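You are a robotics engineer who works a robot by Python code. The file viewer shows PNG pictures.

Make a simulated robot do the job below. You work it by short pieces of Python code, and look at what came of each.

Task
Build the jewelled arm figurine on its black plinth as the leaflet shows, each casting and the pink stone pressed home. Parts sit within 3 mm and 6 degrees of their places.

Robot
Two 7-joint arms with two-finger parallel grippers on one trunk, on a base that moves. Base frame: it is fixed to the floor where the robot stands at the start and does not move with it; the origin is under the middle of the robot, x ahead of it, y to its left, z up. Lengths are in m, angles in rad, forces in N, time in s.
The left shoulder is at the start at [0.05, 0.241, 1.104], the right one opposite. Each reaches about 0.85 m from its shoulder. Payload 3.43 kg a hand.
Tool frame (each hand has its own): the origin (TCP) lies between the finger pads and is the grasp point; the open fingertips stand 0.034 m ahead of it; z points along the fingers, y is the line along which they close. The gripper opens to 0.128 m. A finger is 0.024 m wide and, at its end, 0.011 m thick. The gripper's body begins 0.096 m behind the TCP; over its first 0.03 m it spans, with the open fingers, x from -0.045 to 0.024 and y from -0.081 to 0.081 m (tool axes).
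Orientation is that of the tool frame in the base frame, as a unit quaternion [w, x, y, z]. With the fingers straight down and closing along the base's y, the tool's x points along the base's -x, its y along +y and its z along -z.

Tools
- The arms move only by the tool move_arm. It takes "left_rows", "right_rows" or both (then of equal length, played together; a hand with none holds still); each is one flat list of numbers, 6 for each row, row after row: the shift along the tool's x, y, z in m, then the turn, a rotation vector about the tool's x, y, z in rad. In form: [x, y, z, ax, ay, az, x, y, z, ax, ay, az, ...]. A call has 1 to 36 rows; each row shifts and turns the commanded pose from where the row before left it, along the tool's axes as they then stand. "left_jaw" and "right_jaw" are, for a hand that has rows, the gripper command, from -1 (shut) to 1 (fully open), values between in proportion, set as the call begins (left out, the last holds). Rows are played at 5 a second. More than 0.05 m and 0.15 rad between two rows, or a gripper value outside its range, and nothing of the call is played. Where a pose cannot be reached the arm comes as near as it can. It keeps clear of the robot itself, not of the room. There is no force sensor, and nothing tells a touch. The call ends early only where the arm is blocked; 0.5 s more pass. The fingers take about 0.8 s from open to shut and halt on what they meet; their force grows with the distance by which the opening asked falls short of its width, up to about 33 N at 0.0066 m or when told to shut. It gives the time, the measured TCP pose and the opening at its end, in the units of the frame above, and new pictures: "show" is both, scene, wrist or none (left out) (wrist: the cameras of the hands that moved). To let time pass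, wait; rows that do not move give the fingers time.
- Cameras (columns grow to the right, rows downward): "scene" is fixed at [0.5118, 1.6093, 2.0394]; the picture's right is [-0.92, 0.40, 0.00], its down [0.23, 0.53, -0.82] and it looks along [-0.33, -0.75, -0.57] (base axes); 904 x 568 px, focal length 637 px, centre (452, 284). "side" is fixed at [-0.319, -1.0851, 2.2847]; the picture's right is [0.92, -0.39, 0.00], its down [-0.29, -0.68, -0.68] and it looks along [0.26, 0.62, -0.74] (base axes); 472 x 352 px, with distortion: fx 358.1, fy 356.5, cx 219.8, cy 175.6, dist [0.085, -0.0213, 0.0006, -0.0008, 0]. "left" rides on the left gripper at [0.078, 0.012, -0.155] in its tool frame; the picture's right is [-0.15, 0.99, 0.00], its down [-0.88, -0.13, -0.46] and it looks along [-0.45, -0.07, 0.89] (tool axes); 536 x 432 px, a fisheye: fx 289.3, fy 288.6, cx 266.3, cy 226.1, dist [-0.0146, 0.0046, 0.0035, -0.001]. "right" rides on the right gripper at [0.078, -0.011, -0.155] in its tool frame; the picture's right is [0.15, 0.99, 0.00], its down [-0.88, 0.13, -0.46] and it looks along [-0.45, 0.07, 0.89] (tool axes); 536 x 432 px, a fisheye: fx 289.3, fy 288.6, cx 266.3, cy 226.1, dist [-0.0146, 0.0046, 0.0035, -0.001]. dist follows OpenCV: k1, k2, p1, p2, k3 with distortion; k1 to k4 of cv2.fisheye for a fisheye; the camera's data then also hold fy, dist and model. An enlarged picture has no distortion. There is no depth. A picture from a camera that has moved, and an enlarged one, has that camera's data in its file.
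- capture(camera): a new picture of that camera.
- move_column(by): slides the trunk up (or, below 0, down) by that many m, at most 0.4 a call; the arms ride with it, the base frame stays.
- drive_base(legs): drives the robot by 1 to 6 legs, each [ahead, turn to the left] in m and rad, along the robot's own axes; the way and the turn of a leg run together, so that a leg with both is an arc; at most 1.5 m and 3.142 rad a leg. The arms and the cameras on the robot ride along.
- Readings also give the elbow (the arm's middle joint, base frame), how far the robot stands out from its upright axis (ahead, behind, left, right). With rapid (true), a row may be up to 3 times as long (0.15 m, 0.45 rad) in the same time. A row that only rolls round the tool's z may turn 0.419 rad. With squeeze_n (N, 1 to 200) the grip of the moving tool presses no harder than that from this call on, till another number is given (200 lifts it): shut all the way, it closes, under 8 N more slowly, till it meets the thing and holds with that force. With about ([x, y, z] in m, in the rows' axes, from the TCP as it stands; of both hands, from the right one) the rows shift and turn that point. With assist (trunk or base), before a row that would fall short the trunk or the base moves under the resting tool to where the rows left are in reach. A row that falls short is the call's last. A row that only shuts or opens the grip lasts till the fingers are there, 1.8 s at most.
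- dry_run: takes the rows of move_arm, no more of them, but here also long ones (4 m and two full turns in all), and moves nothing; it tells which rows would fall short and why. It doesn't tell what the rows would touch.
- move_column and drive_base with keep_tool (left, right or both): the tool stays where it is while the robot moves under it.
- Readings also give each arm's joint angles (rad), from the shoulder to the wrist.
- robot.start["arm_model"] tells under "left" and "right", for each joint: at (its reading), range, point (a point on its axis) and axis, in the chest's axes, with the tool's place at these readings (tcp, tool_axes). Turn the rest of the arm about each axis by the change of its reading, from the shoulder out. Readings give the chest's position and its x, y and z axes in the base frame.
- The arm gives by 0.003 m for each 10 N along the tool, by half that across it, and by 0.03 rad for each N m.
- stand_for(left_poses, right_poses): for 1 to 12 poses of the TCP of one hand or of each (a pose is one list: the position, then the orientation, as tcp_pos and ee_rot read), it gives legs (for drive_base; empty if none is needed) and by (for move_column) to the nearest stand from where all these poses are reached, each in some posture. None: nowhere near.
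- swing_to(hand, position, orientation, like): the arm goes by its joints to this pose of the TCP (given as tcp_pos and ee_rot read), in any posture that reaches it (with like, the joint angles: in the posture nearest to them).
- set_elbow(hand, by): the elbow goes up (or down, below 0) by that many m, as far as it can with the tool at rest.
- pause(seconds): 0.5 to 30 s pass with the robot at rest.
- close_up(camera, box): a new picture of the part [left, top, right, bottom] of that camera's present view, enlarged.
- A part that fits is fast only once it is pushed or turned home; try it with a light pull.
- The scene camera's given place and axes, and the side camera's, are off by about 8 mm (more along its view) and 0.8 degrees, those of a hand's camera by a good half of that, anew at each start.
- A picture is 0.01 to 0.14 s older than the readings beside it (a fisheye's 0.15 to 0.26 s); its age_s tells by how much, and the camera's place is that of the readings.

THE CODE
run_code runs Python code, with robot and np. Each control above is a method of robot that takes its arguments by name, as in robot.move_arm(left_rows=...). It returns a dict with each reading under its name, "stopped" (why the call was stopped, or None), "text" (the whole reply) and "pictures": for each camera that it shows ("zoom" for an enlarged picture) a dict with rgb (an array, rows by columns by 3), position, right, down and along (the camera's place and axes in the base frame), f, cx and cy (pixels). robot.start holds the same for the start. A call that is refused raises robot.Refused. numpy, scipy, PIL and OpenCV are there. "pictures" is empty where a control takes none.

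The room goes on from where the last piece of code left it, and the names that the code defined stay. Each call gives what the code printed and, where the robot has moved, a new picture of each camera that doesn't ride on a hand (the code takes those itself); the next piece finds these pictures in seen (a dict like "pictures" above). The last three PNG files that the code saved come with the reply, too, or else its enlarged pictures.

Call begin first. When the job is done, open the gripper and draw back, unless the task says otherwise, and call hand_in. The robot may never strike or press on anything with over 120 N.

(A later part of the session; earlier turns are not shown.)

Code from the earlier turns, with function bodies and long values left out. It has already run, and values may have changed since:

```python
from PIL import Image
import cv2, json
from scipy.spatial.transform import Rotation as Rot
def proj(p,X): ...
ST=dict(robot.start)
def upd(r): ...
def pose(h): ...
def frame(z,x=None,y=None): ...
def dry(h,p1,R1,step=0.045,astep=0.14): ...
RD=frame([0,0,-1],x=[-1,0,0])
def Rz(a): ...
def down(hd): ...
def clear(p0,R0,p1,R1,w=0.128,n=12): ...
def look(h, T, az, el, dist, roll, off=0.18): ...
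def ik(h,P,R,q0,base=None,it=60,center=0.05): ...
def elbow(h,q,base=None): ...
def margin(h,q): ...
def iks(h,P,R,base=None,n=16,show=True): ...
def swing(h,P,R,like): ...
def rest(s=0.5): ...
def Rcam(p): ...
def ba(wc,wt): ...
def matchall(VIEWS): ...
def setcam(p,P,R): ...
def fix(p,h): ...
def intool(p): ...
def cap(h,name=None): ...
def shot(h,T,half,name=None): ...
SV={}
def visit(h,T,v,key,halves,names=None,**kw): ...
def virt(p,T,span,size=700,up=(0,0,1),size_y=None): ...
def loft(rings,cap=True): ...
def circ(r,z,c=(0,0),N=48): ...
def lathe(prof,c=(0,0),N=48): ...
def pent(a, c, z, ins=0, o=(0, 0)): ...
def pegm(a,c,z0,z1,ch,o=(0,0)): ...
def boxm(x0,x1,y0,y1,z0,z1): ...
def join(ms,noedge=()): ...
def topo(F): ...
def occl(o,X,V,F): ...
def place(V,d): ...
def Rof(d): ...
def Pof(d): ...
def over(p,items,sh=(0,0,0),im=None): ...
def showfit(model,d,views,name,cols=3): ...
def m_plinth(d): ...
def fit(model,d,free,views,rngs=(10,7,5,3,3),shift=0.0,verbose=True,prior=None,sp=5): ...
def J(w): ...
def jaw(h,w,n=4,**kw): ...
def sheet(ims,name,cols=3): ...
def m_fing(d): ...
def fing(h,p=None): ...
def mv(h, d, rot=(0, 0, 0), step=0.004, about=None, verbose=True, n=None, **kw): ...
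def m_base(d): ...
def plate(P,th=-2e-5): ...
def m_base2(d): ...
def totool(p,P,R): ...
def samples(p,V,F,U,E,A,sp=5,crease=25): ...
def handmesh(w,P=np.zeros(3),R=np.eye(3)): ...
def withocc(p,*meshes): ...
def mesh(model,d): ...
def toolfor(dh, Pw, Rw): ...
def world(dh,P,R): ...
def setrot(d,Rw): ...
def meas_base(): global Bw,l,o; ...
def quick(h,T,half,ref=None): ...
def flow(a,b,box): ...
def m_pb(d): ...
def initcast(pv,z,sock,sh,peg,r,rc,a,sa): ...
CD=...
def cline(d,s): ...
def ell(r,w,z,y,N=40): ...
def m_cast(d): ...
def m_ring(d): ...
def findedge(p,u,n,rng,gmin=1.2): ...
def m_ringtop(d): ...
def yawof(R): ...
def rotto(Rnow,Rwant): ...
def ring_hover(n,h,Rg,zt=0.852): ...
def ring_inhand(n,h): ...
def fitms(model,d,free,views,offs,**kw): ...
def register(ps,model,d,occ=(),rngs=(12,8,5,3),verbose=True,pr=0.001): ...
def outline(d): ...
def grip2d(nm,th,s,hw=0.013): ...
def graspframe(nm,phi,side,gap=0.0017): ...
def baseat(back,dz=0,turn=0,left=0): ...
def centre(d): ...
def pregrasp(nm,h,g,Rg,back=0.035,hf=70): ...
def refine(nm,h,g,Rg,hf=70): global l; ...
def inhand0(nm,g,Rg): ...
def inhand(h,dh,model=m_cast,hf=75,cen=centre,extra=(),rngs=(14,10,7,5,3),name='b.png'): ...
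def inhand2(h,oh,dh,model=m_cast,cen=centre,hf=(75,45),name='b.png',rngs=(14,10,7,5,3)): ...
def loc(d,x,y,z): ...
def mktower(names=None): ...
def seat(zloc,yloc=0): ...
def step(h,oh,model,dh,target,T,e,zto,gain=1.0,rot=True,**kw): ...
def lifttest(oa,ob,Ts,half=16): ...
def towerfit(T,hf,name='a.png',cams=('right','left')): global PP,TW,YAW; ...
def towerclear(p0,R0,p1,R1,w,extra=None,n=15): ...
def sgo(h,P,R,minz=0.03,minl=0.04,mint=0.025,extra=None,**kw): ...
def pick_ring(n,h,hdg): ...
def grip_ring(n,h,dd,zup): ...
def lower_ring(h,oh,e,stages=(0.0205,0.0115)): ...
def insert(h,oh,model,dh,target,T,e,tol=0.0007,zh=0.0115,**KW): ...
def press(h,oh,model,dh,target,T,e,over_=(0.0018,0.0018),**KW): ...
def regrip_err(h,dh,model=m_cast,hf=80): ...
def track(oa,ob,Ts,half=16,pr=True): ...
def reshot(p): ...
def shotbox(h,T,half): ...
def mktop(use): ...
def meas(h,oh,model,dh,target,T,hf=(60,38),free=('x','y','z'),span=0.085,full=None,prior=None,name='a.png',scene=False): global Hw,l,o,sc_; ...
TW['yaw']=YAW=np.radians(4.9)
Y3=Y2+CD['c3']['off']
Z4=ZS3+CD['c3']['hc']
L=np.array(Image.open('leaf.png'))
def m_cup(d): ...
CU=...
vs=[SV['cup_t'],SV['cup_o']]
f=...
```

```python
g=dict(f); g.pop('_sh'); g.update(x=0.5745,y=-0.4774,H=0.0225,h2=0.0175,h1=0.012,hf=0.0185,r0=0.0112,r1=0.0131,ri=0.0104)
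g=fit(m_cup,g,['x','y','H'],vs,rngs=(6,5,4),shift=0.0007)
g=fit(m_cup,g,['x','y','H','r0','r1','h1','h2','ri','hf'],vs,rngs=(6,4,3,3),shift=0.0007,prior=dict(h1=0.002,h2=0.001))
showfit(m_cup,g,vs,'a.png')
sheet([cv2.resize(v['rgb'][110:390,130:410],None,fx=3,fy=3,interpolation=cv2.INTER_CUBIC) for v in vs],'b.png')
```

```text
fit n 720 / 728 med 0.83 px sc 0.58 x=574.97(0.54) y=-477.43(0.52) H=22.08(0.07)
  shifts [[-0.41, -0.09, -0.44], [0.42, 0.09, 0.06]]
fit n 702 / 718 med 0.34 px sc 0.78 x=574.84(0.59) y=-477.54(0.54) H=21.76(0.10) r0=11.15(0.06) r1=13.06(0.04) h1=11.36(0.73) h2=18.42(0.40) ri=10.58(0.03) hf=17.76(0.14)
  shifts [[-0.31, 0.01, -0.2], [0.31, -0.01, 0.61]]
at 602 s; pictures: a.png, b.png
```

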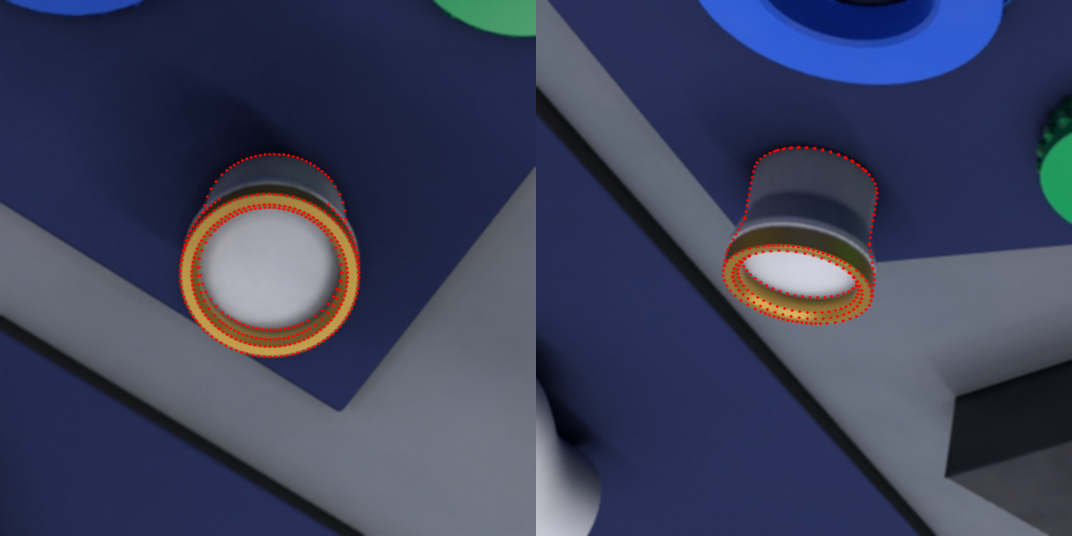

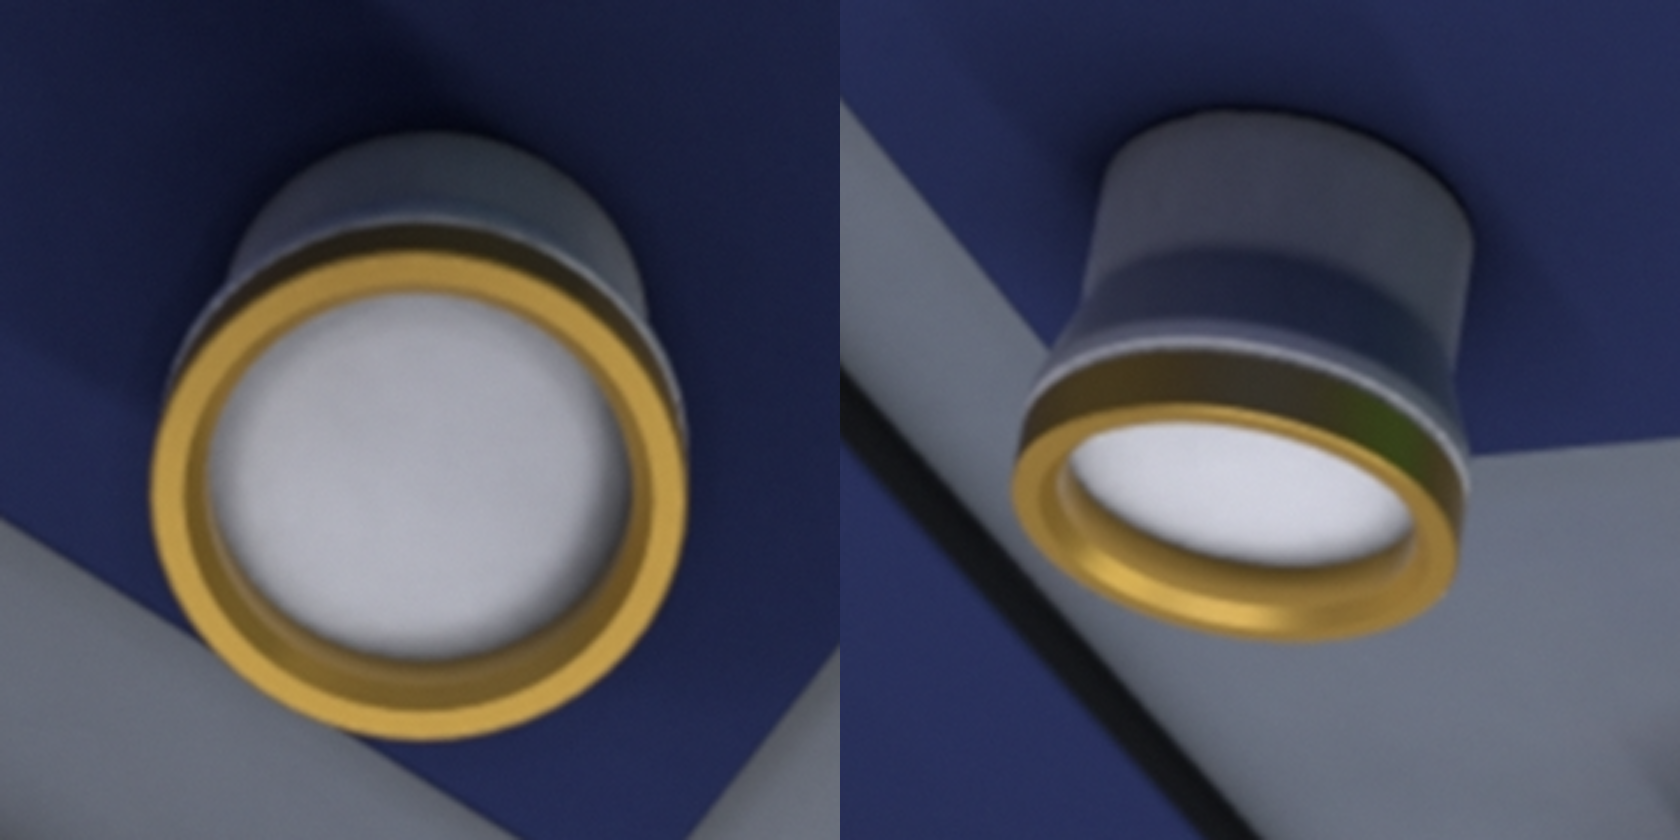

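```python
CU=g; CU.pop('_sh'); CU.update(x=0.5748,y=-0.4775)
print([ (j['range']) for j in robot.start['arm_model']['right']['joints']] if 'joints' in robot.start['arm_model']['right'] else robot.start['arm_model']['right'].keys())
print({k:ST[k] for k in ST if 'right' in k})
Pc=Pof(CU)+[0,0,0.041]
for hd in (45,70,90,110):
    for tilt in (0,15,25):
        R=down(np.radians(hd))@Rot.from_rotvec([0,np.radians(-tilt),0]).as_matrix()
        P=Pof(CU)+[0,0,0.018]-R[:,2]*0.023
        print('hd',hd,'tilt',tilt,'z',R[:,2].round(2),'tower',towerclear(P-R[:,2]*0.05,R,P,R,0.05),clear(P,R,P,R,0.05))
        if tilt in(0,25): iks('right',P,R,n=8)
```

```text
dict_keys(['at', 'range', 'point', 'axis', 'slides', 'tcp', 'tool_axes'])
{'right_tcp_pos': [0.4589, -0.3341, 1.0607], 'right_ee_rot': [0.663, -0.306, 0.637, -0.247], 'right_width': 0.0364, 'right_joint angles': [0.984, 0.251, -1.593, 2.042, -0.593, -1.634, 0.663], 'right_elbow': [0.255, -0.6543, 1.0384], "right joints allow a turn about the tool's z of": [2.793, -3.84], 'right hand out of reach, approached as far as the arm can': 'row 5 (row 5: joint 1, 2 at its end (1 is at the shoulder); short by 0.008 m and 0.052 rad)'}
hd 45 tilt 0 z [ 0.  0. -1.] tower 0.001 (np.float64(0.008), np.float64(0.186))
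    [ 1.36  0.01 -1.76  0.49 -1.5   1.29  2.8 ] m 0.20 elbow [ 0.31 -0.58  1.14]
    [ 1.07 -0.27  0.15  0.49 -0.26 -1.56 -0.66] m 0.13 elbow [ 0.28 -0.52  1.08]
hd 45 tilt 15 z [ 0.18  0.18 -0.97] tower 0.028 (np.float64(0.006), np.float64(0.187))
hd 45 tilt 25 z [ 0.3   0.3  -0.91] tower 0.049 (np.float64(0.004), np.float64(0.188))
    [ 0.67  0.09 -0.32  1.2   0.5  -1.45 -0.54] m 0.49 elbow [ 0.21 -0.62  0.98]
    [ 0.82  0.33 -0.77  1.21 -2.28  1.27  2.83] m 0.17 elbow [ 0.23 -0.68  1.02]
    [ 1.7   0.27 -2.5   1.2  -0.81  0.4   2.8 ] m 0.06 elbow [ 0.3  -0.67  1.23]
hd 70 tilt 0 z [ 0.  0. -1.] tower 0.02 (np.float64(0.008), np.float64(0.188))
    [ 1.35  0.02 -1.71  0.49 -1.55  1.31  2.37] m 0.42 elbow [ 0.3  -0.58  1.14]
    [ 1.07 -0.24  0.04  0.49 -0.15 -1.57 -1.07] m 0.16 elbow [ 0.28 -0.53  1.08]
    [ 1.12 -0.38  0.69  0.49 -0.78 -1.5  -1.21] m 0.02 elbow [ 0.28 -0.49  1.1 ]
hd 70 tilt 15 z [ 0.09  0.24 -0.97] tower 0.056 (np.float64(0.006), np.float64(0.186))
hd 70 tilt 25 z [ 0.14  0.4  -0.91] tower 0.066 (np.float64(0.004), np.float64(0.186))
    [ 1.35  0.4  -1.78  0.94 -1.21  0.91  2.26] m 0.74 elbow [ 0.28 -0.7   1.14]
    [ 1.1   0.38 -1.22  0.94 -1.69  1.14  2.29] m 0.71 elbow [ 0.26 -0.7   1.08]
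    [ 0.8  -0.02 -0.08  0.94  0.45 -1.56 -1.15] m 0.38 elbow [ 0.24 -0.59  1.01]
hd 90 tilt 0 z [ 0.  0. -1.] tower 0.034 (np.float64(0.008), np.float64(0.186))
    [ 1.34  0.02 -1.69  0.49 -1.58  1.31  2.02] m 0.42 elbow [ 0.3  -0.58  1.14]
    [ 1.13 -0.07 -0.7   0.49  0.59 -1.53 -1.24] m 0.33 elbow [ 0.29 -0.56  1.09]
    [ 1.07 -0.22 -0.06  0.49 -0.05 -1.57 -1.39] m 0.19 elbow [ 0.28 -0.53  1.08]
    [ 1.11 -0.37  0.6   0.49 -0.69 -1.51 -1.54] m 0.04 elbow [ 0.28 -0.5   1.09]
hd 90 tilt 15 z [ 0.    0.26 -0.97] tower 0.069 (np.float64(0.006), np.float64(0.186))
hd 90 tilt 25 z [ 0.    0.42 -0.91] tower 0.07 (np.float64(0.004), np.float64(0.184))
    [ 1.29  0.23 -1.62  0.55 -1.17  1.18  1.71] m 0.52 elbow [ 0.29 -0.65  1.12]
    [ 1.03 -0.15  0.41  0.55  0.01 -1.59 -1.7 ] m 0.25 elbow [ 0.28 -0.56  1.07]
hd 110 tilt 0 z [ 0.  0. -1.] tower 0.034 (np.float64(0.008), np.float64(0.189))
    [ 1.34  0.02 -1.68  0.49 -1.59  1.32  1.67] m 0.42 elbow [ 0.3  -0.58  1.14]
    [ 1.07 -0.19 -0.17  0.49  0.06 -1.57 -1.72] m 0.21 elbow [ 0.28 -0.54  1.08]
    [ 1.09 -0.34  0.45  0.49 -0.55 -1.53 -1.86] m 0.07 elbow [ 0.28 -0.5   1.09]
hd 110 tilt 15 z [-0.09  0.24 -0.97] tower 0.069 (np.float64(0.006), np.float64(0.188))
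hd 110 tilt 25 z [-0.14  0.4  -0.91] tower 0.079 (np.float64(0.004), np.float64(0.164))
at 602 s; pictures: none, as the robot has not moved
```

```python
P,R=pose('right')
ok=sgo('right',[0.42,-0.45,1.06],R,jaw=J(0.05),step=0.02)
Rg=down(np.radians(95))
print(dry('right',[0.47,-0.54,0.95],Rg))
print(ST['right_joint angles'], ST['chest'] if 'chest' in ST else [k for k in ST])
```

```text
right at [ 0.4194 -0.4489  1.0576] err mm [-0.6  1.1 -2.4] ang deg 0.23 w 0.0502 t 603.6
every row is in reach
[0.965, 0.667, -1.665, 2.382, -0.67, -1.592, 0.738] ['stopped', 'text', 't', 'left_tcp_pos', 'left_ee_rot', 'left_width', 'left_joint angles', 'left_elbow', 'right_tcp_pos', 'right_ee_rot', 'right_width', 'right_joint angles', 'right_elbow', 'trunk travel left (down, up)', 'robot x, y, heading', 'stands out', 'chest position', 'chest axes', 'pictures', 'arm_model', "right joints allow a turn about the tool's z of", 'right hand out of reach, approached as far as the arm can', "left joints allow a turn about the tool's z of"]
at 604 s; pictures: scene, side
```

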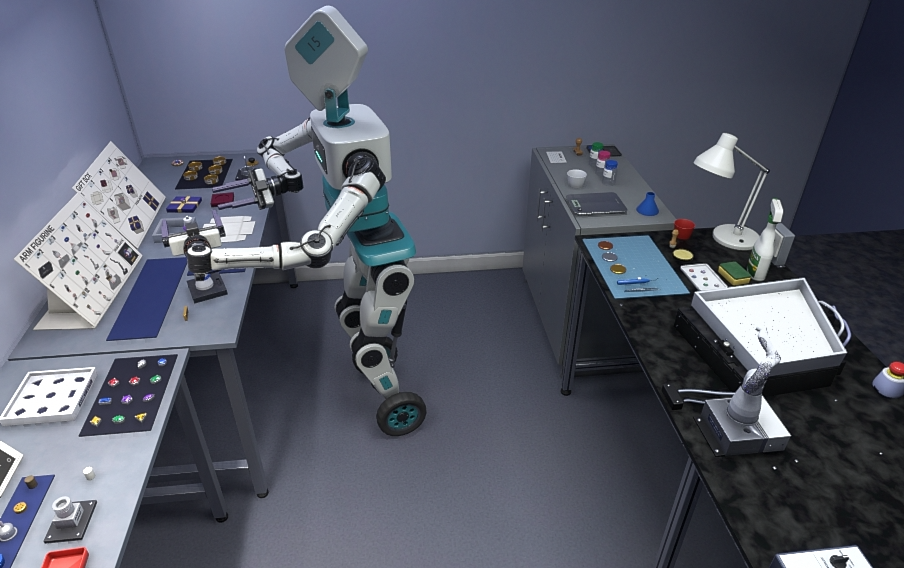

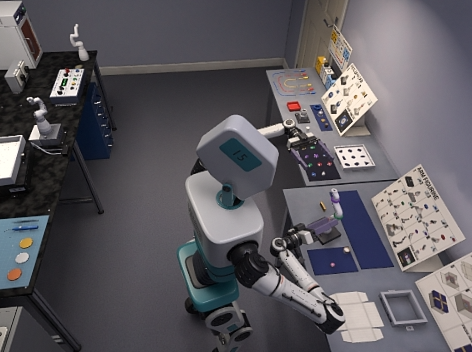

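```python
ok=sgo('right',[0.47,-0.53,0.99],Rg,step=0.025)
print(ST['right_joint angles'],ST['trunk travel left (down, up)'])
if ok:
    r=upd(robot.move_column(by=-0.08,keep_tool='left')); print(r['stopped'],ST['chest position'],pose('right')[0],pose('left')[0])
    ok=sgo('right',[CU['x'],CU['y']-0.01,0.88],Rg,step=0.015); rest()
    print(ST['right_joint angles'])
    l=shot('right',Pof(CU)+[0,0,0.012],50)
    f=fit(m_cup,CU,['x','y'],[withocc(l,handmesh(ST['right_width'],l['P'],l['R']))],rngs=(16,10,6,4))
    Image.fromarray(over(l,[(m_cup,f)])).save('a.png')
```

```text
right at [ 0.4717 -0.5314  0.9909] err mm [ 1.7 -1.4  0.9] ang deg 0.62 w 0.0502 t 607.0
[1.6, 0.578, -1.545, 1.497, 1.6, -1.611, -0.778] [-0.379, 0.022]
None [-0.0382, -0.3438, 1.1284] [ 0.4729 -0.5306  0.9104] [ 0.5404 -0.1678  1.1319]
right at [ 0.573  -0.4853  0.8791] err mm [-1.8  2.2 -0.9] ang deg 0.26 w 0.0502 t 610.9
[1.539, 0.162, -1.552, 0.773, 1.538, -1.56, -1.087]
fit n 396 / 410 med 0.29 px sc 0.80 x=574.68(0.03) y=-479.77(0.03)
at 611 s; pictures: scene, side, a.png
```

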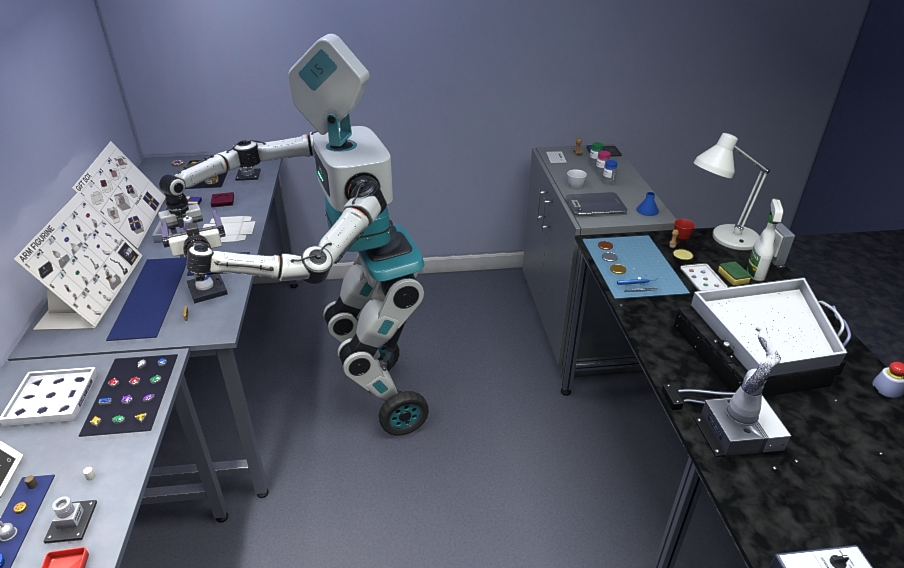

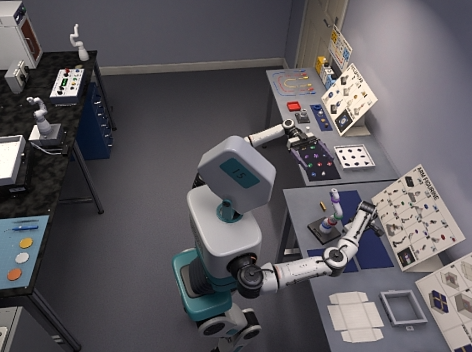

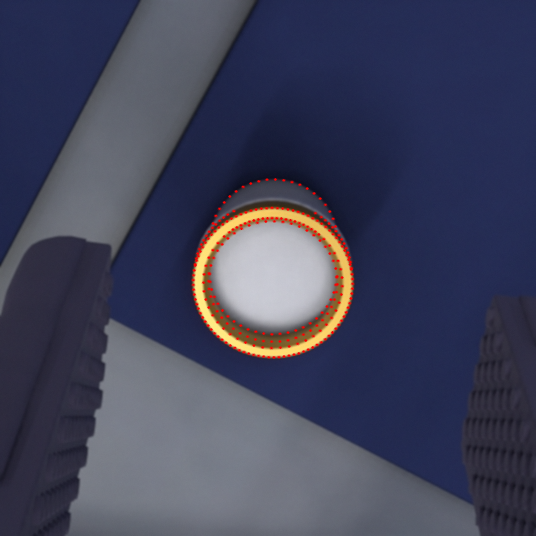

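```python
h='right'
Pg=np.array([f['x'],f['y'],0.7843+0.007+0.034])
print(towerclear(*pose(h),Pg,Rg,0.05))
mv(h,Pg+[0,0,0.022]-l['P'],rot=rotto(l['R'],Rg),step=0.006); rest()
l=shot(h,Pof(f)+[0,0,0.012],55)
f=fit(m_cup,f,['x','y','z'],[withocc(l,handmesh(ST[h+'_width'],l['P'],l['R']))],rngs=(12,8,5,3),prior=dict(z=0.0006))
mv(h,Pof(f)+[0,0,0.041]-l['P'],step=0.004); rest()
l=shot(h,Pof(f)+[0,0,0.012],60)
f=fit(m_cup,f,['x','y','z'],[withocc(l,handmesh(ST[h+'_width'],l['P'],l['R']))],rngs=(12,8,5,3),prior=dict(z=0.0006))
Image.fromarray(over(l,[(m_cup,f),fing(h,l)])).save('a.png'); dd=Pof(f)+[0,0,0.041]-l['P']; print('to go',dd*1000)
```

```text
0.035
right moved [  1.7   4.8 -32.4] to [ 0.575  -0.4805  0.8466] w 0.0502  t 613.0
fit n 396 / 416 med 0.19 px sc 0.81 x=574.56(0.04) y=-480.72(0.11) z=783.57(0.27)
right moved [  0.3   0.9 -19.8] to [ 0.5753 -0.4793  0.8267] w 0.0502  t 615.0
fit n 322 / 416 med 1.17 px sc 0.32 x=574.54(0.05) y=-480.35(0.17) z=783.88(0.37)
to go [-0.8678 -0.5136 -1.609 ]
at 615 s; pictures: scene, side, a.png
```

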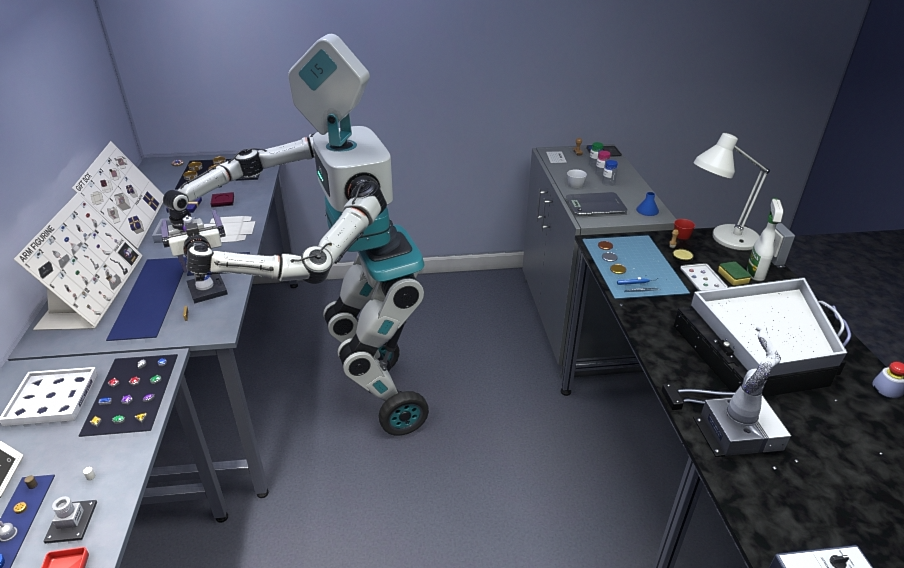

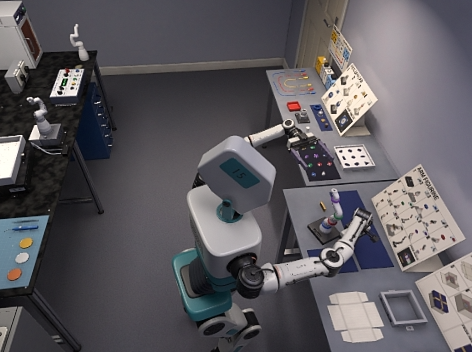

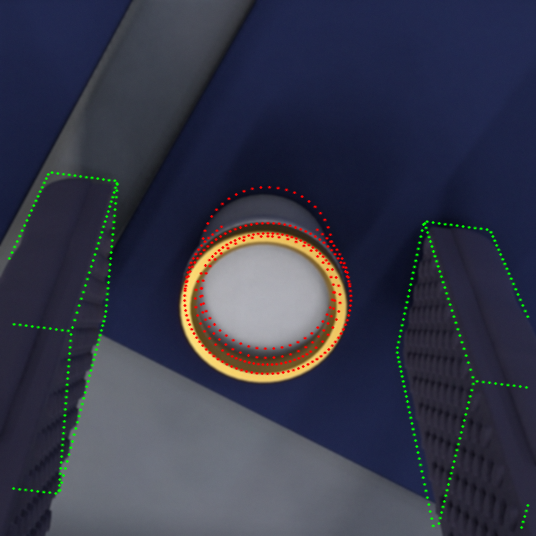

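```python
v=withocc(l,handmesh(ST[h+'_width'],l['P'],l['R']))
f=fitms(m_cup,f,['x','y'],[v],[np.array([0,0.0012,0]),np.zeros(3),np.array([0,-0.0012,0])],rngs=(8,5,3))
dd=Pof(f)+[0,0,0.041]-l['P']; print(dd*1000,f['_score'])
mv(h,dd+[0,0,0.0003],step=0.002); jaw(h,0.0,n=8,squeeze_n=8); jaw(h,0.0,n=4,squeeze_n=200)
P,R=pose(h); mv(h,[0,0,0.015],step=0.004); mv(h,[-0.03,-0.03,0.05],step=0.012); rest()
DC=dict(CU); X=R.T@(Pof(f)-P); DC.update(x=0,y=0,z=X[2],R0=RD.T,rx=0,ry=0,yaw=0); print(X)
cenc=lambda d: Pof(d)+Rof(d)@np.array([0,0,0.012])
P,R=pose(h); p=shot(h,P+R@cenc(DC),55); v=withocc(intool(p),handmesh(ST[h+'_width']+0.001))
DC=fitms(m_cup,DC,['x','y','z'],[v],[np.array([0.0012,0,0]),np.zeros(3),np.array([-0.0012,0,0])],rngs=(10,7,5,3),prior=dict(z=0.001))
print(Pof(DC),DC['_score'])
Image.fromarray(over(v,[(m_cup,DC)])).save('a.png')
```

```text
[-0.5323  1.0174 -1.609 ] 0.7164318464833903
right moved [-2.1 -0.4 -1.2] to [ 0.5731 -0.4796  0.8255] w 0.0502  t 616.2
jaw right 0.0256 None 620.0
jaw right 0.0248 None 620.9
right moved [ 1.1  0.3 14.5] to [ 0.5742 -0.4794  0.8399] w 0.0248  t 622.2
right moved [-30.9 -30.4  49.1] to [ 0.5433 -0.5098  0.889 ] w 0.0248  t 623.7
[-0.0007 -0.0019  0.0415]
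[0.     0.0002 0.0399] 0.7736412251957971
at 624 s; pictures: scene, side, a.png
```

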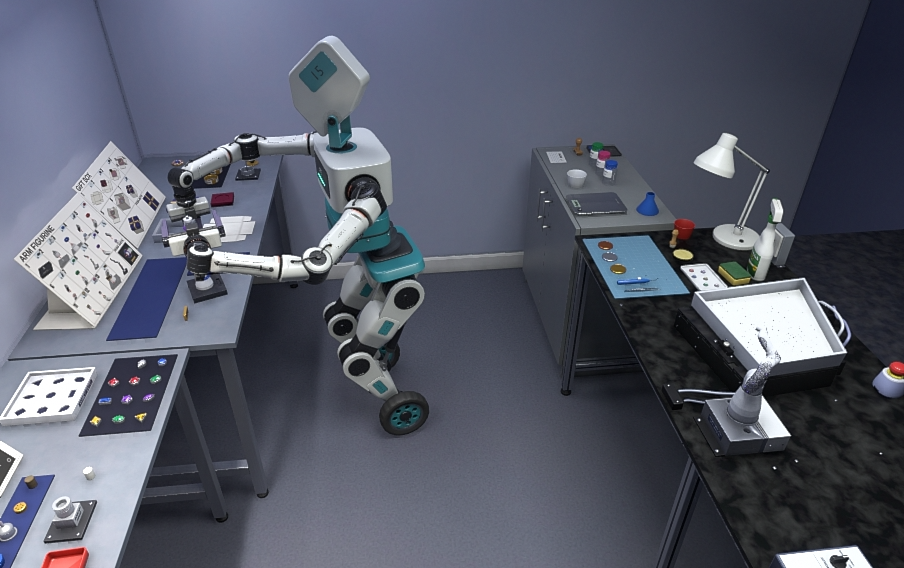

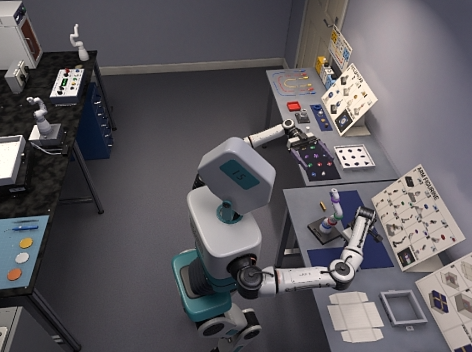

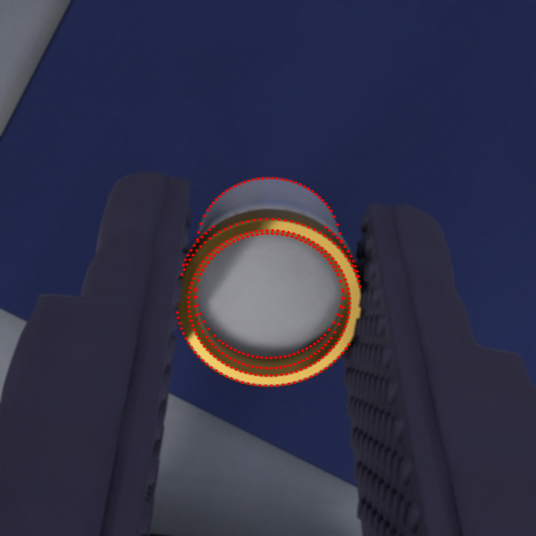

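```python
Tc=np.array([0.43,-0.36,1.03])
Rs=frame([0,1,0],x=[0,0,-1]); Ps=Tc-Rs[:,2]*0.04
Pl,Rl=look('left',Tc,-90,0,0.28,0,off=0); print(Pl,Ps)
print(dry('left',Pl,Rl)); 
print(towerclear(*pose('left'),Pl,Rl,0.128))
print(dry('right',[0.43,-0.50,0.98],Rg)); iks('right',Ps,Rs,n=8)
```

```text
[ 0.418 -0.235  1.108] [ 0.43 -0.4   1.03]
every row is in reach
0.068
every row is in reach
    [ 1.39  0.89 -1.61  1.67  0.02  0.83  1.34] m 0.84 elbow [ 0.2  -0.82  1.08]
    [ 0.74  0.67 -0.66  1.67 -0.81  1.04  1.94] m 0.84 elbow [ 0.18 -0.78  0.95]
    [ 1.79  0.8  -2.18  1.67 -2.63 -0.91 -2.17] m 0.24 elbow [ 0.22 -0.81  1.16]
at 624 s; pictures: scene, side
```

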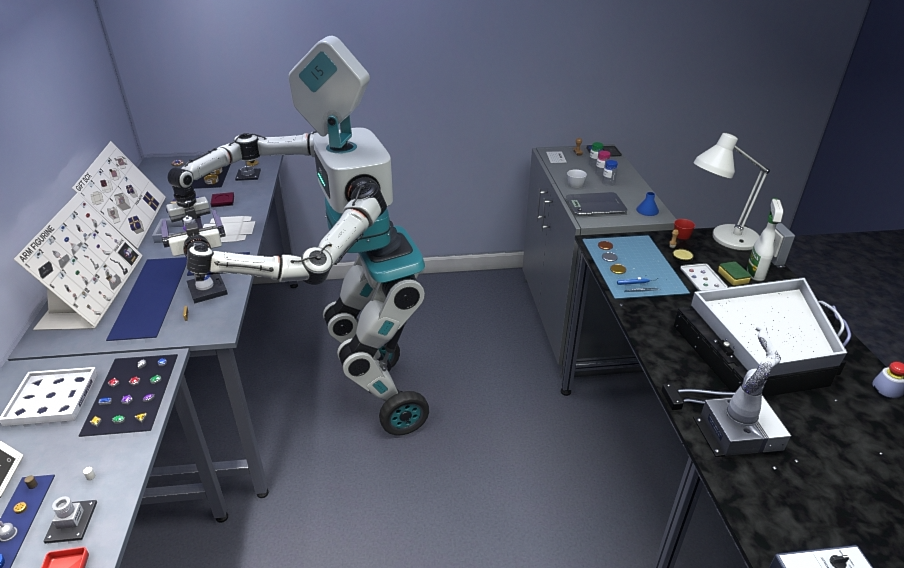

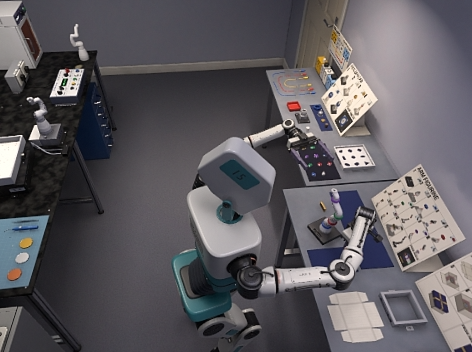

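```python
sgo('left',Pl,Rl,step=0.02)
sgo('right',[0.43,-0.52,0.98],Rg,step=0.02)
print(ST['right_joint angles'])
print(dry('right',Ps+[0,-0.02,0],Rs))
print(robot.start['arm_model']['right']['range'])
```

```text
left at [ 0.4199 -0.2342  1.1087] err mm [1.9 0.8 0.7] ang deg 0.23 w 0.1279 t 627.0
right at [ 0.4304 -0.521   0.982 ] err mm [ 0.4 -1.   2. ] ang deg 0.34 w 0.0248 t 629.1
[1.73, 0.618, -1.51, 1.655, 1.717, -1.709, -0.648]
every row is in reach
[[-1.15192, 2.96706], [-0.40143, 2.56563], [-2.56563, 2.56563], [0.03491, 2.51327], [-2.86234, 2.86234], [-2.00713, 2.00713], [-3.00197, 3.00197]]
at 629 s; pictures: scene, side
```

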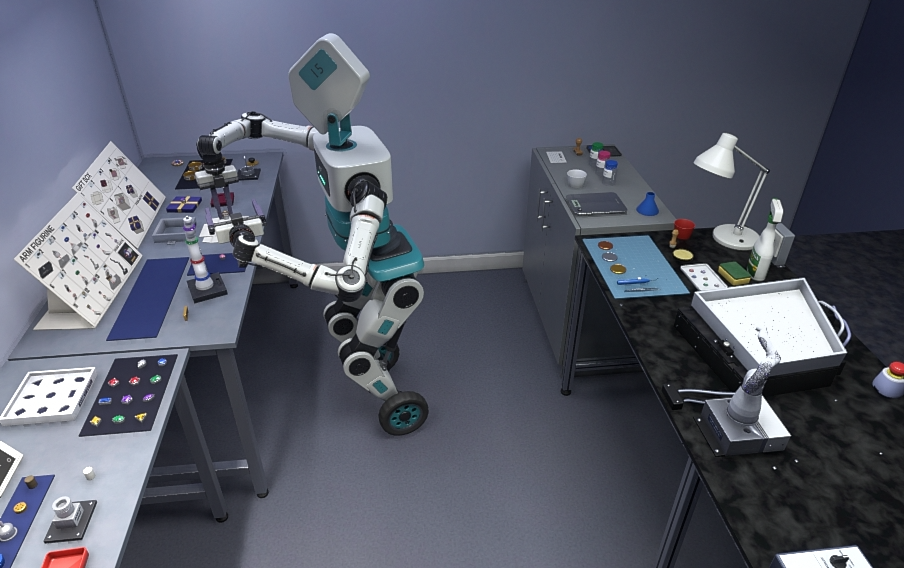

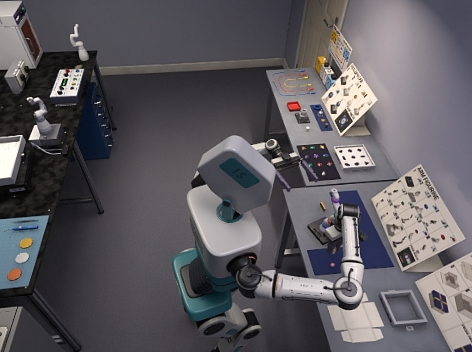

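```python
ok=sgo('right',Ps+[0,-0.01,0],Rs,step=0.02,astep=0.09); rest()
print(ST['right_joint angles'],ST['right_elbow'])
P,R=pose('right'); o=shot('left',P+R@Pof(DC),40)
Image.fromarray(o['rgb']).save('a.png')
```

```text
right at [ 0.4302 -0.4086  1.0298] err mm [ 0.2  1.4 -0.2] ang deg 0.49 w 0.0248 t 633.3
[0.86, 0.784, -0.876, 1.656, 2.546, -0.967, -1.368] [0.1769, -0.8017, 0.9878]
at 634 s; pictures: scene, side, a.png
```

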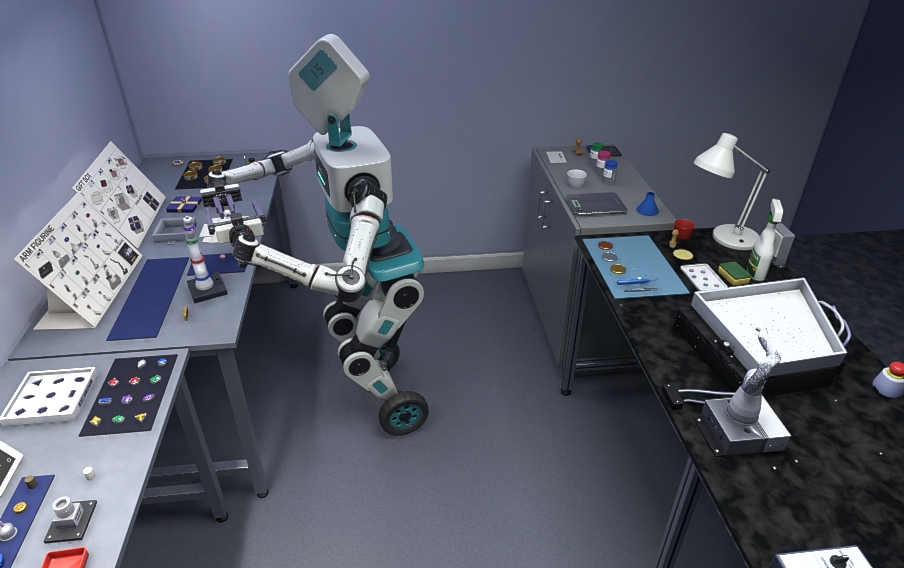

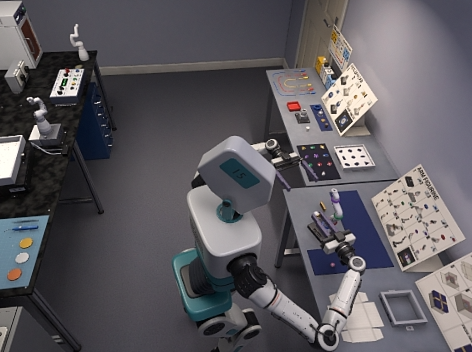

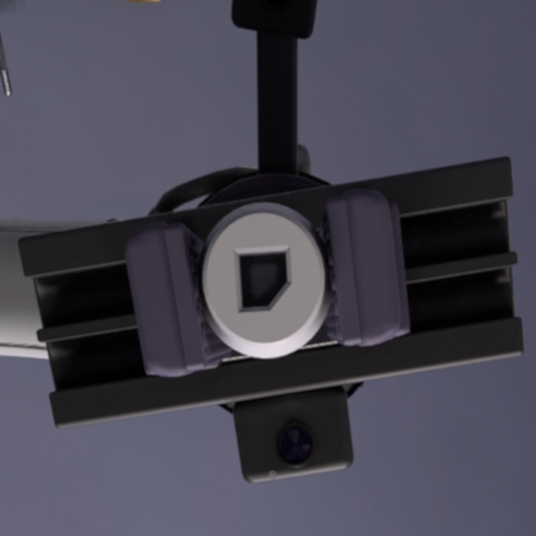

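```python
p=shot('right',P+R@cenc(DC),55); P,R=p['P'],p['R']; hm=handmesh(ST['right_width']+0.001)
vs=[withocc(intool(p),hm),withocc(totool(o,P,R),hm)]
DC['sock']=1; DC['sa']=0.0053
g0=fit(m_cup,dict(DC,sock=0),['x','y','z'],vs,rngs=(14,10,7,5,3),shift=0.001)
sh=g0['_sh']; vs2=[]
for v_,s_ in zip(vs,sh): q=dict(v_); q['position']=v_['position']-s_; vs2.append(q)
res=[]
for yw in np.arange(0,360,15):
    g=fit(m_cup,dict(g0,sock=1,yaw=np.radians(yw)),['yaw','sa'],vs2[1:],rngs=(6,4,3),verbose=False,prior=dict(sa=0.0005)); res.append((g['_score'],np.degrees(g['yaw']),g['sa'],g))
res.sort(key=lambda a:-a[0]); print([(round(a[0],2),round(a[1],1),round(a[2]*1000,2)) for a in res[:6]])
g=res[0][3]; g=fit(m_cup,g,['x','y','z','rx','ry','yaw','sa','r0'],vs2,rngs=(5,4,3,3),shift=0.0005,prior=dict(rx=0.05,ry=0.05))
showfit(m_cup,g,vs2,'a.png')
Image.fromarray(cv2.resize(over(vs2[1],[(m_cup,g)],g['_sh'][1])[180:380,170:370],None,fx=4,fy=4,interpolation=cv2.INTER_CUBIC)).save('b.png')
```

```text
fit n 583 / 664 med 0.74 px sc 0.49 x=0.53(0.70) y=0.27(0.70) z=40.12(0.84)
  shifts [[-0.5, -0.02, -0.44], [0.52, 0.02, 0.44]]
[(0.39, np.float64(8.9), np.float64(4.51)), (0.39, np.float64(8.8), np.float64(4.5)), (0.35, np.float64(279.0), np.float64(4.54)), (0.34, np.float64(99.6), np.float64(4.6)), (0.34, np.float64(189.3), np.float64(4.61)), (0.34, np.float64(94.7), np.float64(4.81))]
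fit n 655 / 719 med 0.59 px sc 0.54 x=0.58(0.36) y=0.21(0.36) z=40.14(0.51) rx=-0.41(0.20)deg ry=-0.04(0.21)deg yaw=4.39(1.34)deg sa=4.52(0.06) r0=11.32(0.04)
  shifts [[-0.2, -0.04, 0.2], [0.2, 0.04, -0.2]]
at 634 s; pictures: a.png, b.png
```

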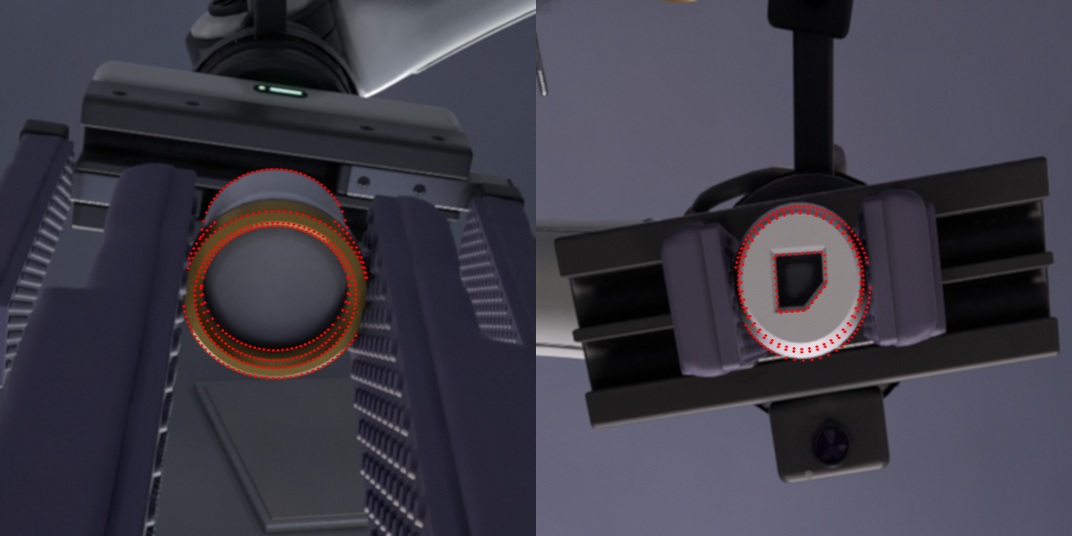

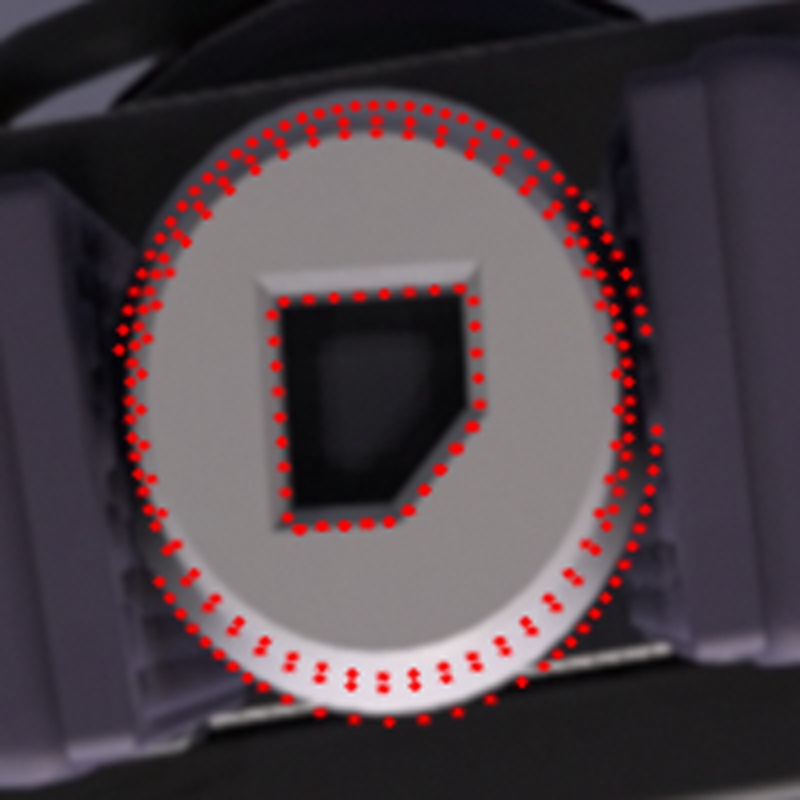

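```python
def rectify(p,O,ex,ey,half,n=800):
    s=np.linspace(-half,half,n); X=O+s[None,:,None]*ex+s[:,None,None]*ey
    uv=proj(p,X.reshape(-1,3)).reshape(n,n,2).astype(np.float32)
    return cv2.remap(p['rgb'],uv[...,0],uv[...,1],cv2.INTER_CUBIC)
ims=[];angs=[]
for k in range(3):
    o=shot('left',P+R@Pof(DC),36); vo=totool(o,P,R)
    O=Pof(g)+np.array([0,0,-0.001]); ex=RD.T@np.array([1.,0,0]); ey=RD.T@np.array([0,1.,0])
    im=rectify(vo,O,ex,ey,0.014); ims.append(im)
    gr=cv2.cvtColor(im,cv2.COLOR_RGB2GRAY); m=(gr<55).astype(np.uint8); n_,lab=cv2.connectedComponents(m); m=(lab==lab[400,400]).astype(np.uint8)
    c=max(cv2.findContours(m,cv2.RETR_EXTERNAL,cv2.CHAIN_APPROX_NONE)[0],key=len)[:,0].astype(float)
    ap=cv2.approxPolyDP(c.astype(np.int32)[:,None],14,True)[:,0].astype(float)
    out=[]
    for i in range(len(ap)):
        a,b=ap[i],ap[(i+1)%len(ap)]; d=b-a; L_=np.linalg.norm(d); d/=L_; t=(c-a)@d; n2=np.abs((c-a)@[-d[1],d[0]])
        s=c[(t>25)&(t<L_-25)&(n2<14)]
        if len(s)<20: continue
        u=np.linalg.svd(s-s.mean(0))[2][0]; out.append((round(L_*28/800,1),round(np.degrees(np.arctan2(u[1],u[0]))%90,1)))
    print(out, ((ap-400)*28/800).round(1).tolist())
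Image.fromarray(ims[0]).save('a.png')
```

```text
[(np.float64(8.1), np.float64(5.3)), (np.float64(8.3), np.float64(5.3)), (np.float64(4.5), np.float64(4.7)), (np.float64(5.3), np.float64(49.7)), (np.float64(4.4), np.float64(4.3))] [[-4.8, -4.2], [-5.6, 3.9], [2.6, 4.7], [3.0, 0.2], [-0.4, -3.8]]
[(np.float64(8.2), np.float64(5.2)), (np.float64(8.2), np.float64(5.4)), (np.float64(4.8), np.float64(4.7)), (np.float64(5.0), np.float64(49.8)), (np.float64(4.5), np.float64(4.5))] [[-4.8, -4.2], [-5.6, 4.0], [2.6, 4.8], [2.9, -0.0], [-0.4, -3.8]]
[(np.float64(8.2), np.float64(5.3)), (np.float64(8.3), np.float64(5.4)), (np.float64(5.0), np.float64(4.9)), (np.float64(4.7), np.float64(50.0)), (np.float64(4.5), np.float64(4.5))] [[-4.8, -4.2], [-5.6, 4.0], [2.6, 4.8], [2.7, -0.2], [-0.4, -3.8]]
at 634 s; pictures: a.png
```

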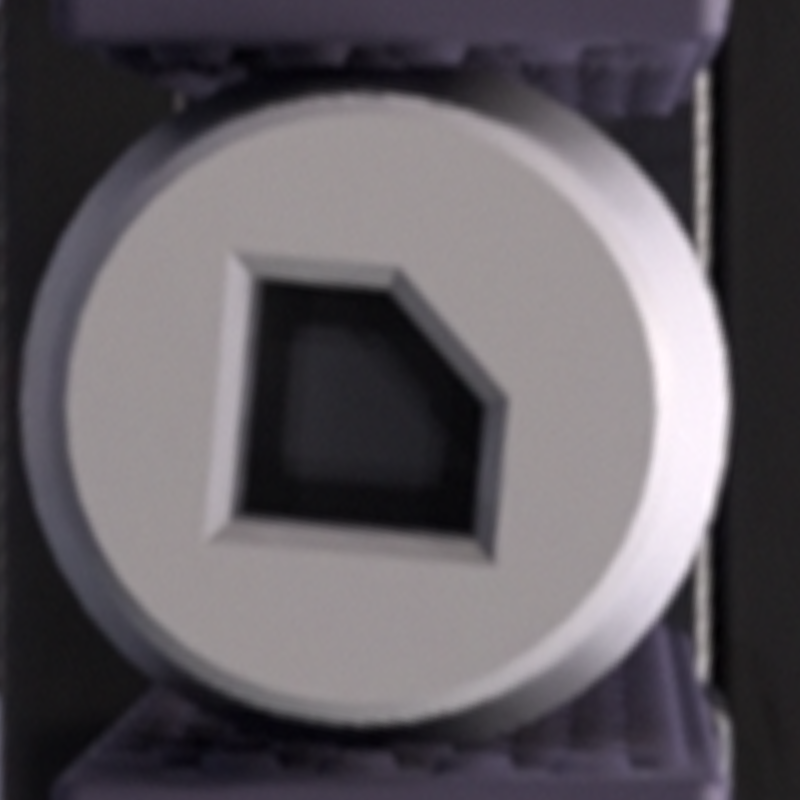

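```python
DC=dict(g); DC.pop('_sh'); DC.update(yaw=np.radians(5.1),rx=0,ry=0,x=0.0003,y=0.0002,z=0.0401,sa=0.005,sock=0)
Z5=Z4+CD['c4']['H']; Y5=Y3+CD['c4']['off']; S5=seat(Z5,Y5); print(S5)
Pt,Rt=toolfor(DC,S5,Rz(YAW)); print(Pt,Rt.round(3))
Pl,Rl=look('left',S5+[0,0,0.005],-88,-3,0.30,0,off=0); print(Pl)
for fw in (0,0.08,0.15):
    b=baseat(-fw,0.115)
    print('fw',fw); iks('right',Pt+[0,0,0.015],Rt,b,n=14); print('  left'); iks('left',Pl,Rl,b,n=6)
```

```text
[ 0.5515 -0.3206  1.071 ]
[ 0.5518 -0.3208  1.1111] [[-1. -0.  0.]
 [-0.  1.  0.]
 [ 0.  0. -1.]]
[ 0.5346 -0.1803  1.1614]
fw 0
  left
    [ 1.45  0.93 -1.51  1.17 -0.09  1.25  1.52] m 0.76 elbow [0.23 0.12 1.19]
    [ 1.02  0.78 -0.69  1.17 -0.66  1.37  1.83] m 0.64 elbow [0.23 0.09 1.11]
fw 0.08
    [ 1.94 -0.08 -1.69  0.95 -1.19  1.67 -2.16] m 0.32 elbow [ 0.37 -0.56  1.33]
    [ 1.9  -0.08 -1.62  0.95  1.88 -1.7   1.  ] m 0.31 elbow [ 0.38 -0.56  1.32]
  left
    [ 1.42  1.19 -1.51  1.58 -0.08  1.09  1.51] m 0.91 elbow [0.25 0.16 1.2 ]
    [ 0.74  0.98 -0.52  1.58 -0.6   1.22  1.9 ] m 0.79 elbow [0.25 0.14 1.1 ]
fw 0.15
    [ 2.01  0.03 -1.69  1.33 -1.12  1.59 -1.91] m 0.42 elbow [ 0.43 -0.6   1.35]
    [ 1.97  0.04 -1.62  1.33  1.96 -1.63  1.25] m 0.38 elbow [ 0.44 -0.6   1.34]
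  left
    [ 0.41  1.15 -0.29  1.87 -0.51  1.12  1.88] m 0.64 elbow [0.25 0.16 1.11]
    [ 1.38  1.4  -1.5   1.87 -0.06  1.02  1.48] m 0.64 elbow [0.26 0.19 1.21]
at 634 s; pictures: none, as the robot has not moved
```

```python
ok=sgo('right',[0.40,-0.54,1.0],down(np.radians(60)),step=0.02,astep=0.09); print(ST['right_joint angles'])
ok=ok and sgo('left',[0.385,-0.16,1.07],Rl,step=0.02)
if ok:
    print(ST['trunk travel left (down, up)'])
    r=upd(robot.move_column(by=min(0.095,ST['trunk travel left (down, up)'][1]-0.005))); print(r['stopped'],ST['chest position'])
    r=upd(robot.drive_base(legs=[[0.15,0]])); print(r['stopped'],ST['robot x, y, heading'],pose('right')[0],pose('left')[0],ST['stands out'])
```

```text
right at [ 0.4011 -0.5391  0.9992] err mm [ 1.1  0.9 -0.8] ang deg 0.34 w 0.0248 t 638.1
[1.758, 0.707, -1.457, 1.777, 1.763, -1.777, 0.005]
left at [ 0.3834 -0.1614  1.0687] err mm [-1.6 -1.4 -1.3] ang deg 0.40 w 0.1279 t 639.6
[-0.294, 0.107]
None [-0.0374, -0.3429, 1.218]
None [0.1144, -0.3487, -0.039] [ 0.5498 -0.545   1.0937] [ 0.5363 -0.1679  1.1642] [0.514, 0.28, 0.579, 0.492]
at 643 s; pictures: scene, side
```

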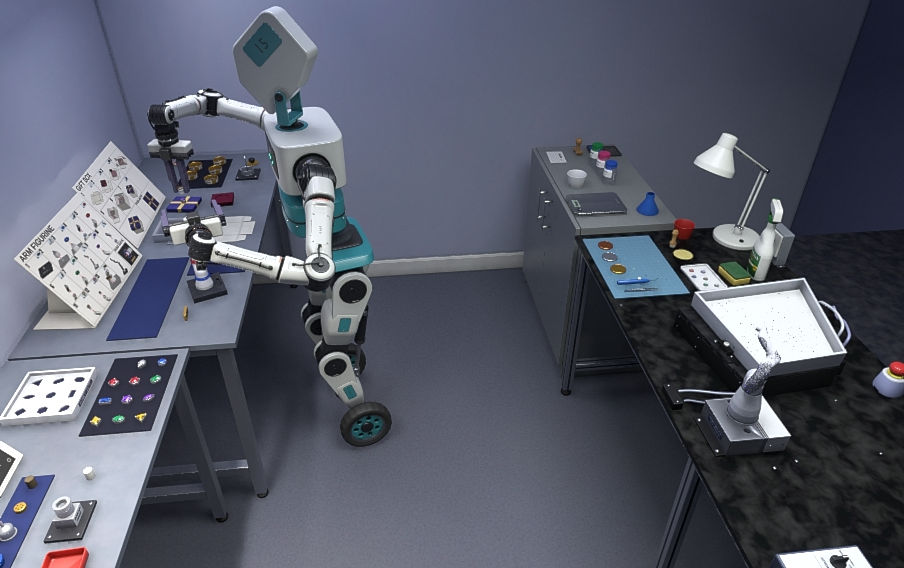

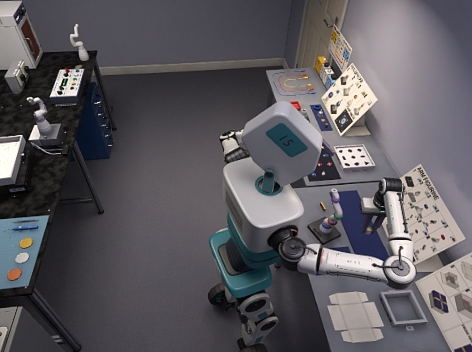

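```python
cupx=place(m_cup(DC)[0],DC)[::7]
ok=sgo('right',[0.55,-0.47,1.15],Rt,step=0.02,astep=0.1,extra=cupx); print(ST['right_joint angles'])
Pl,Rl=look('left',S5+[0,0,0.003],-88,-3,0.31,0,off=0)
sgo('left',Pl,Rl,step=0.01)
ok=ok and sgo('right',Pt+[0,-0.05,0.04],Rt,step=0.015,extra=cupx); rest(); print(ST['right_joint angles'])
vs=towerfit(np.array([0.552,-0.335,1.03]),(70,70))
```

```text
right at [ 0.5501 -0.4701  1.1503] err mm [ 0.1 -0.1  0.3] ang deg 0.12 w 0.0248 t 645.6
[1.906, 0.478, -1.478, 1.623, 1.89, -1.794, 1.154]
left at [ 0.5341 -0.1702  1.1591] err mm [-0.1048  0.1601 -0.8657] ang deg 0.13 w 0.1279 t 646.3
right at [ 0.5502 -0.3719  1.1493] err mm [-1.5571 -1.1452 -1.7605] ang deg 0.24 w 0.0248 t 648.7
[1.915, 0.192, -1.484, 1.442, 1.894, -1.759, 1.251]
fit n 1320 / 1333 med 0.75 px sc 0.62 x=553.68(0.43) y=-343.07(0.47) z=799.64(0.18) yaw=5.02(0.08)deg
  shifts [[0.09, 0.49, -0.89], [-0.09, -0.5, -0.5]]
at 649 s; pictures: scene, side, a.png
```

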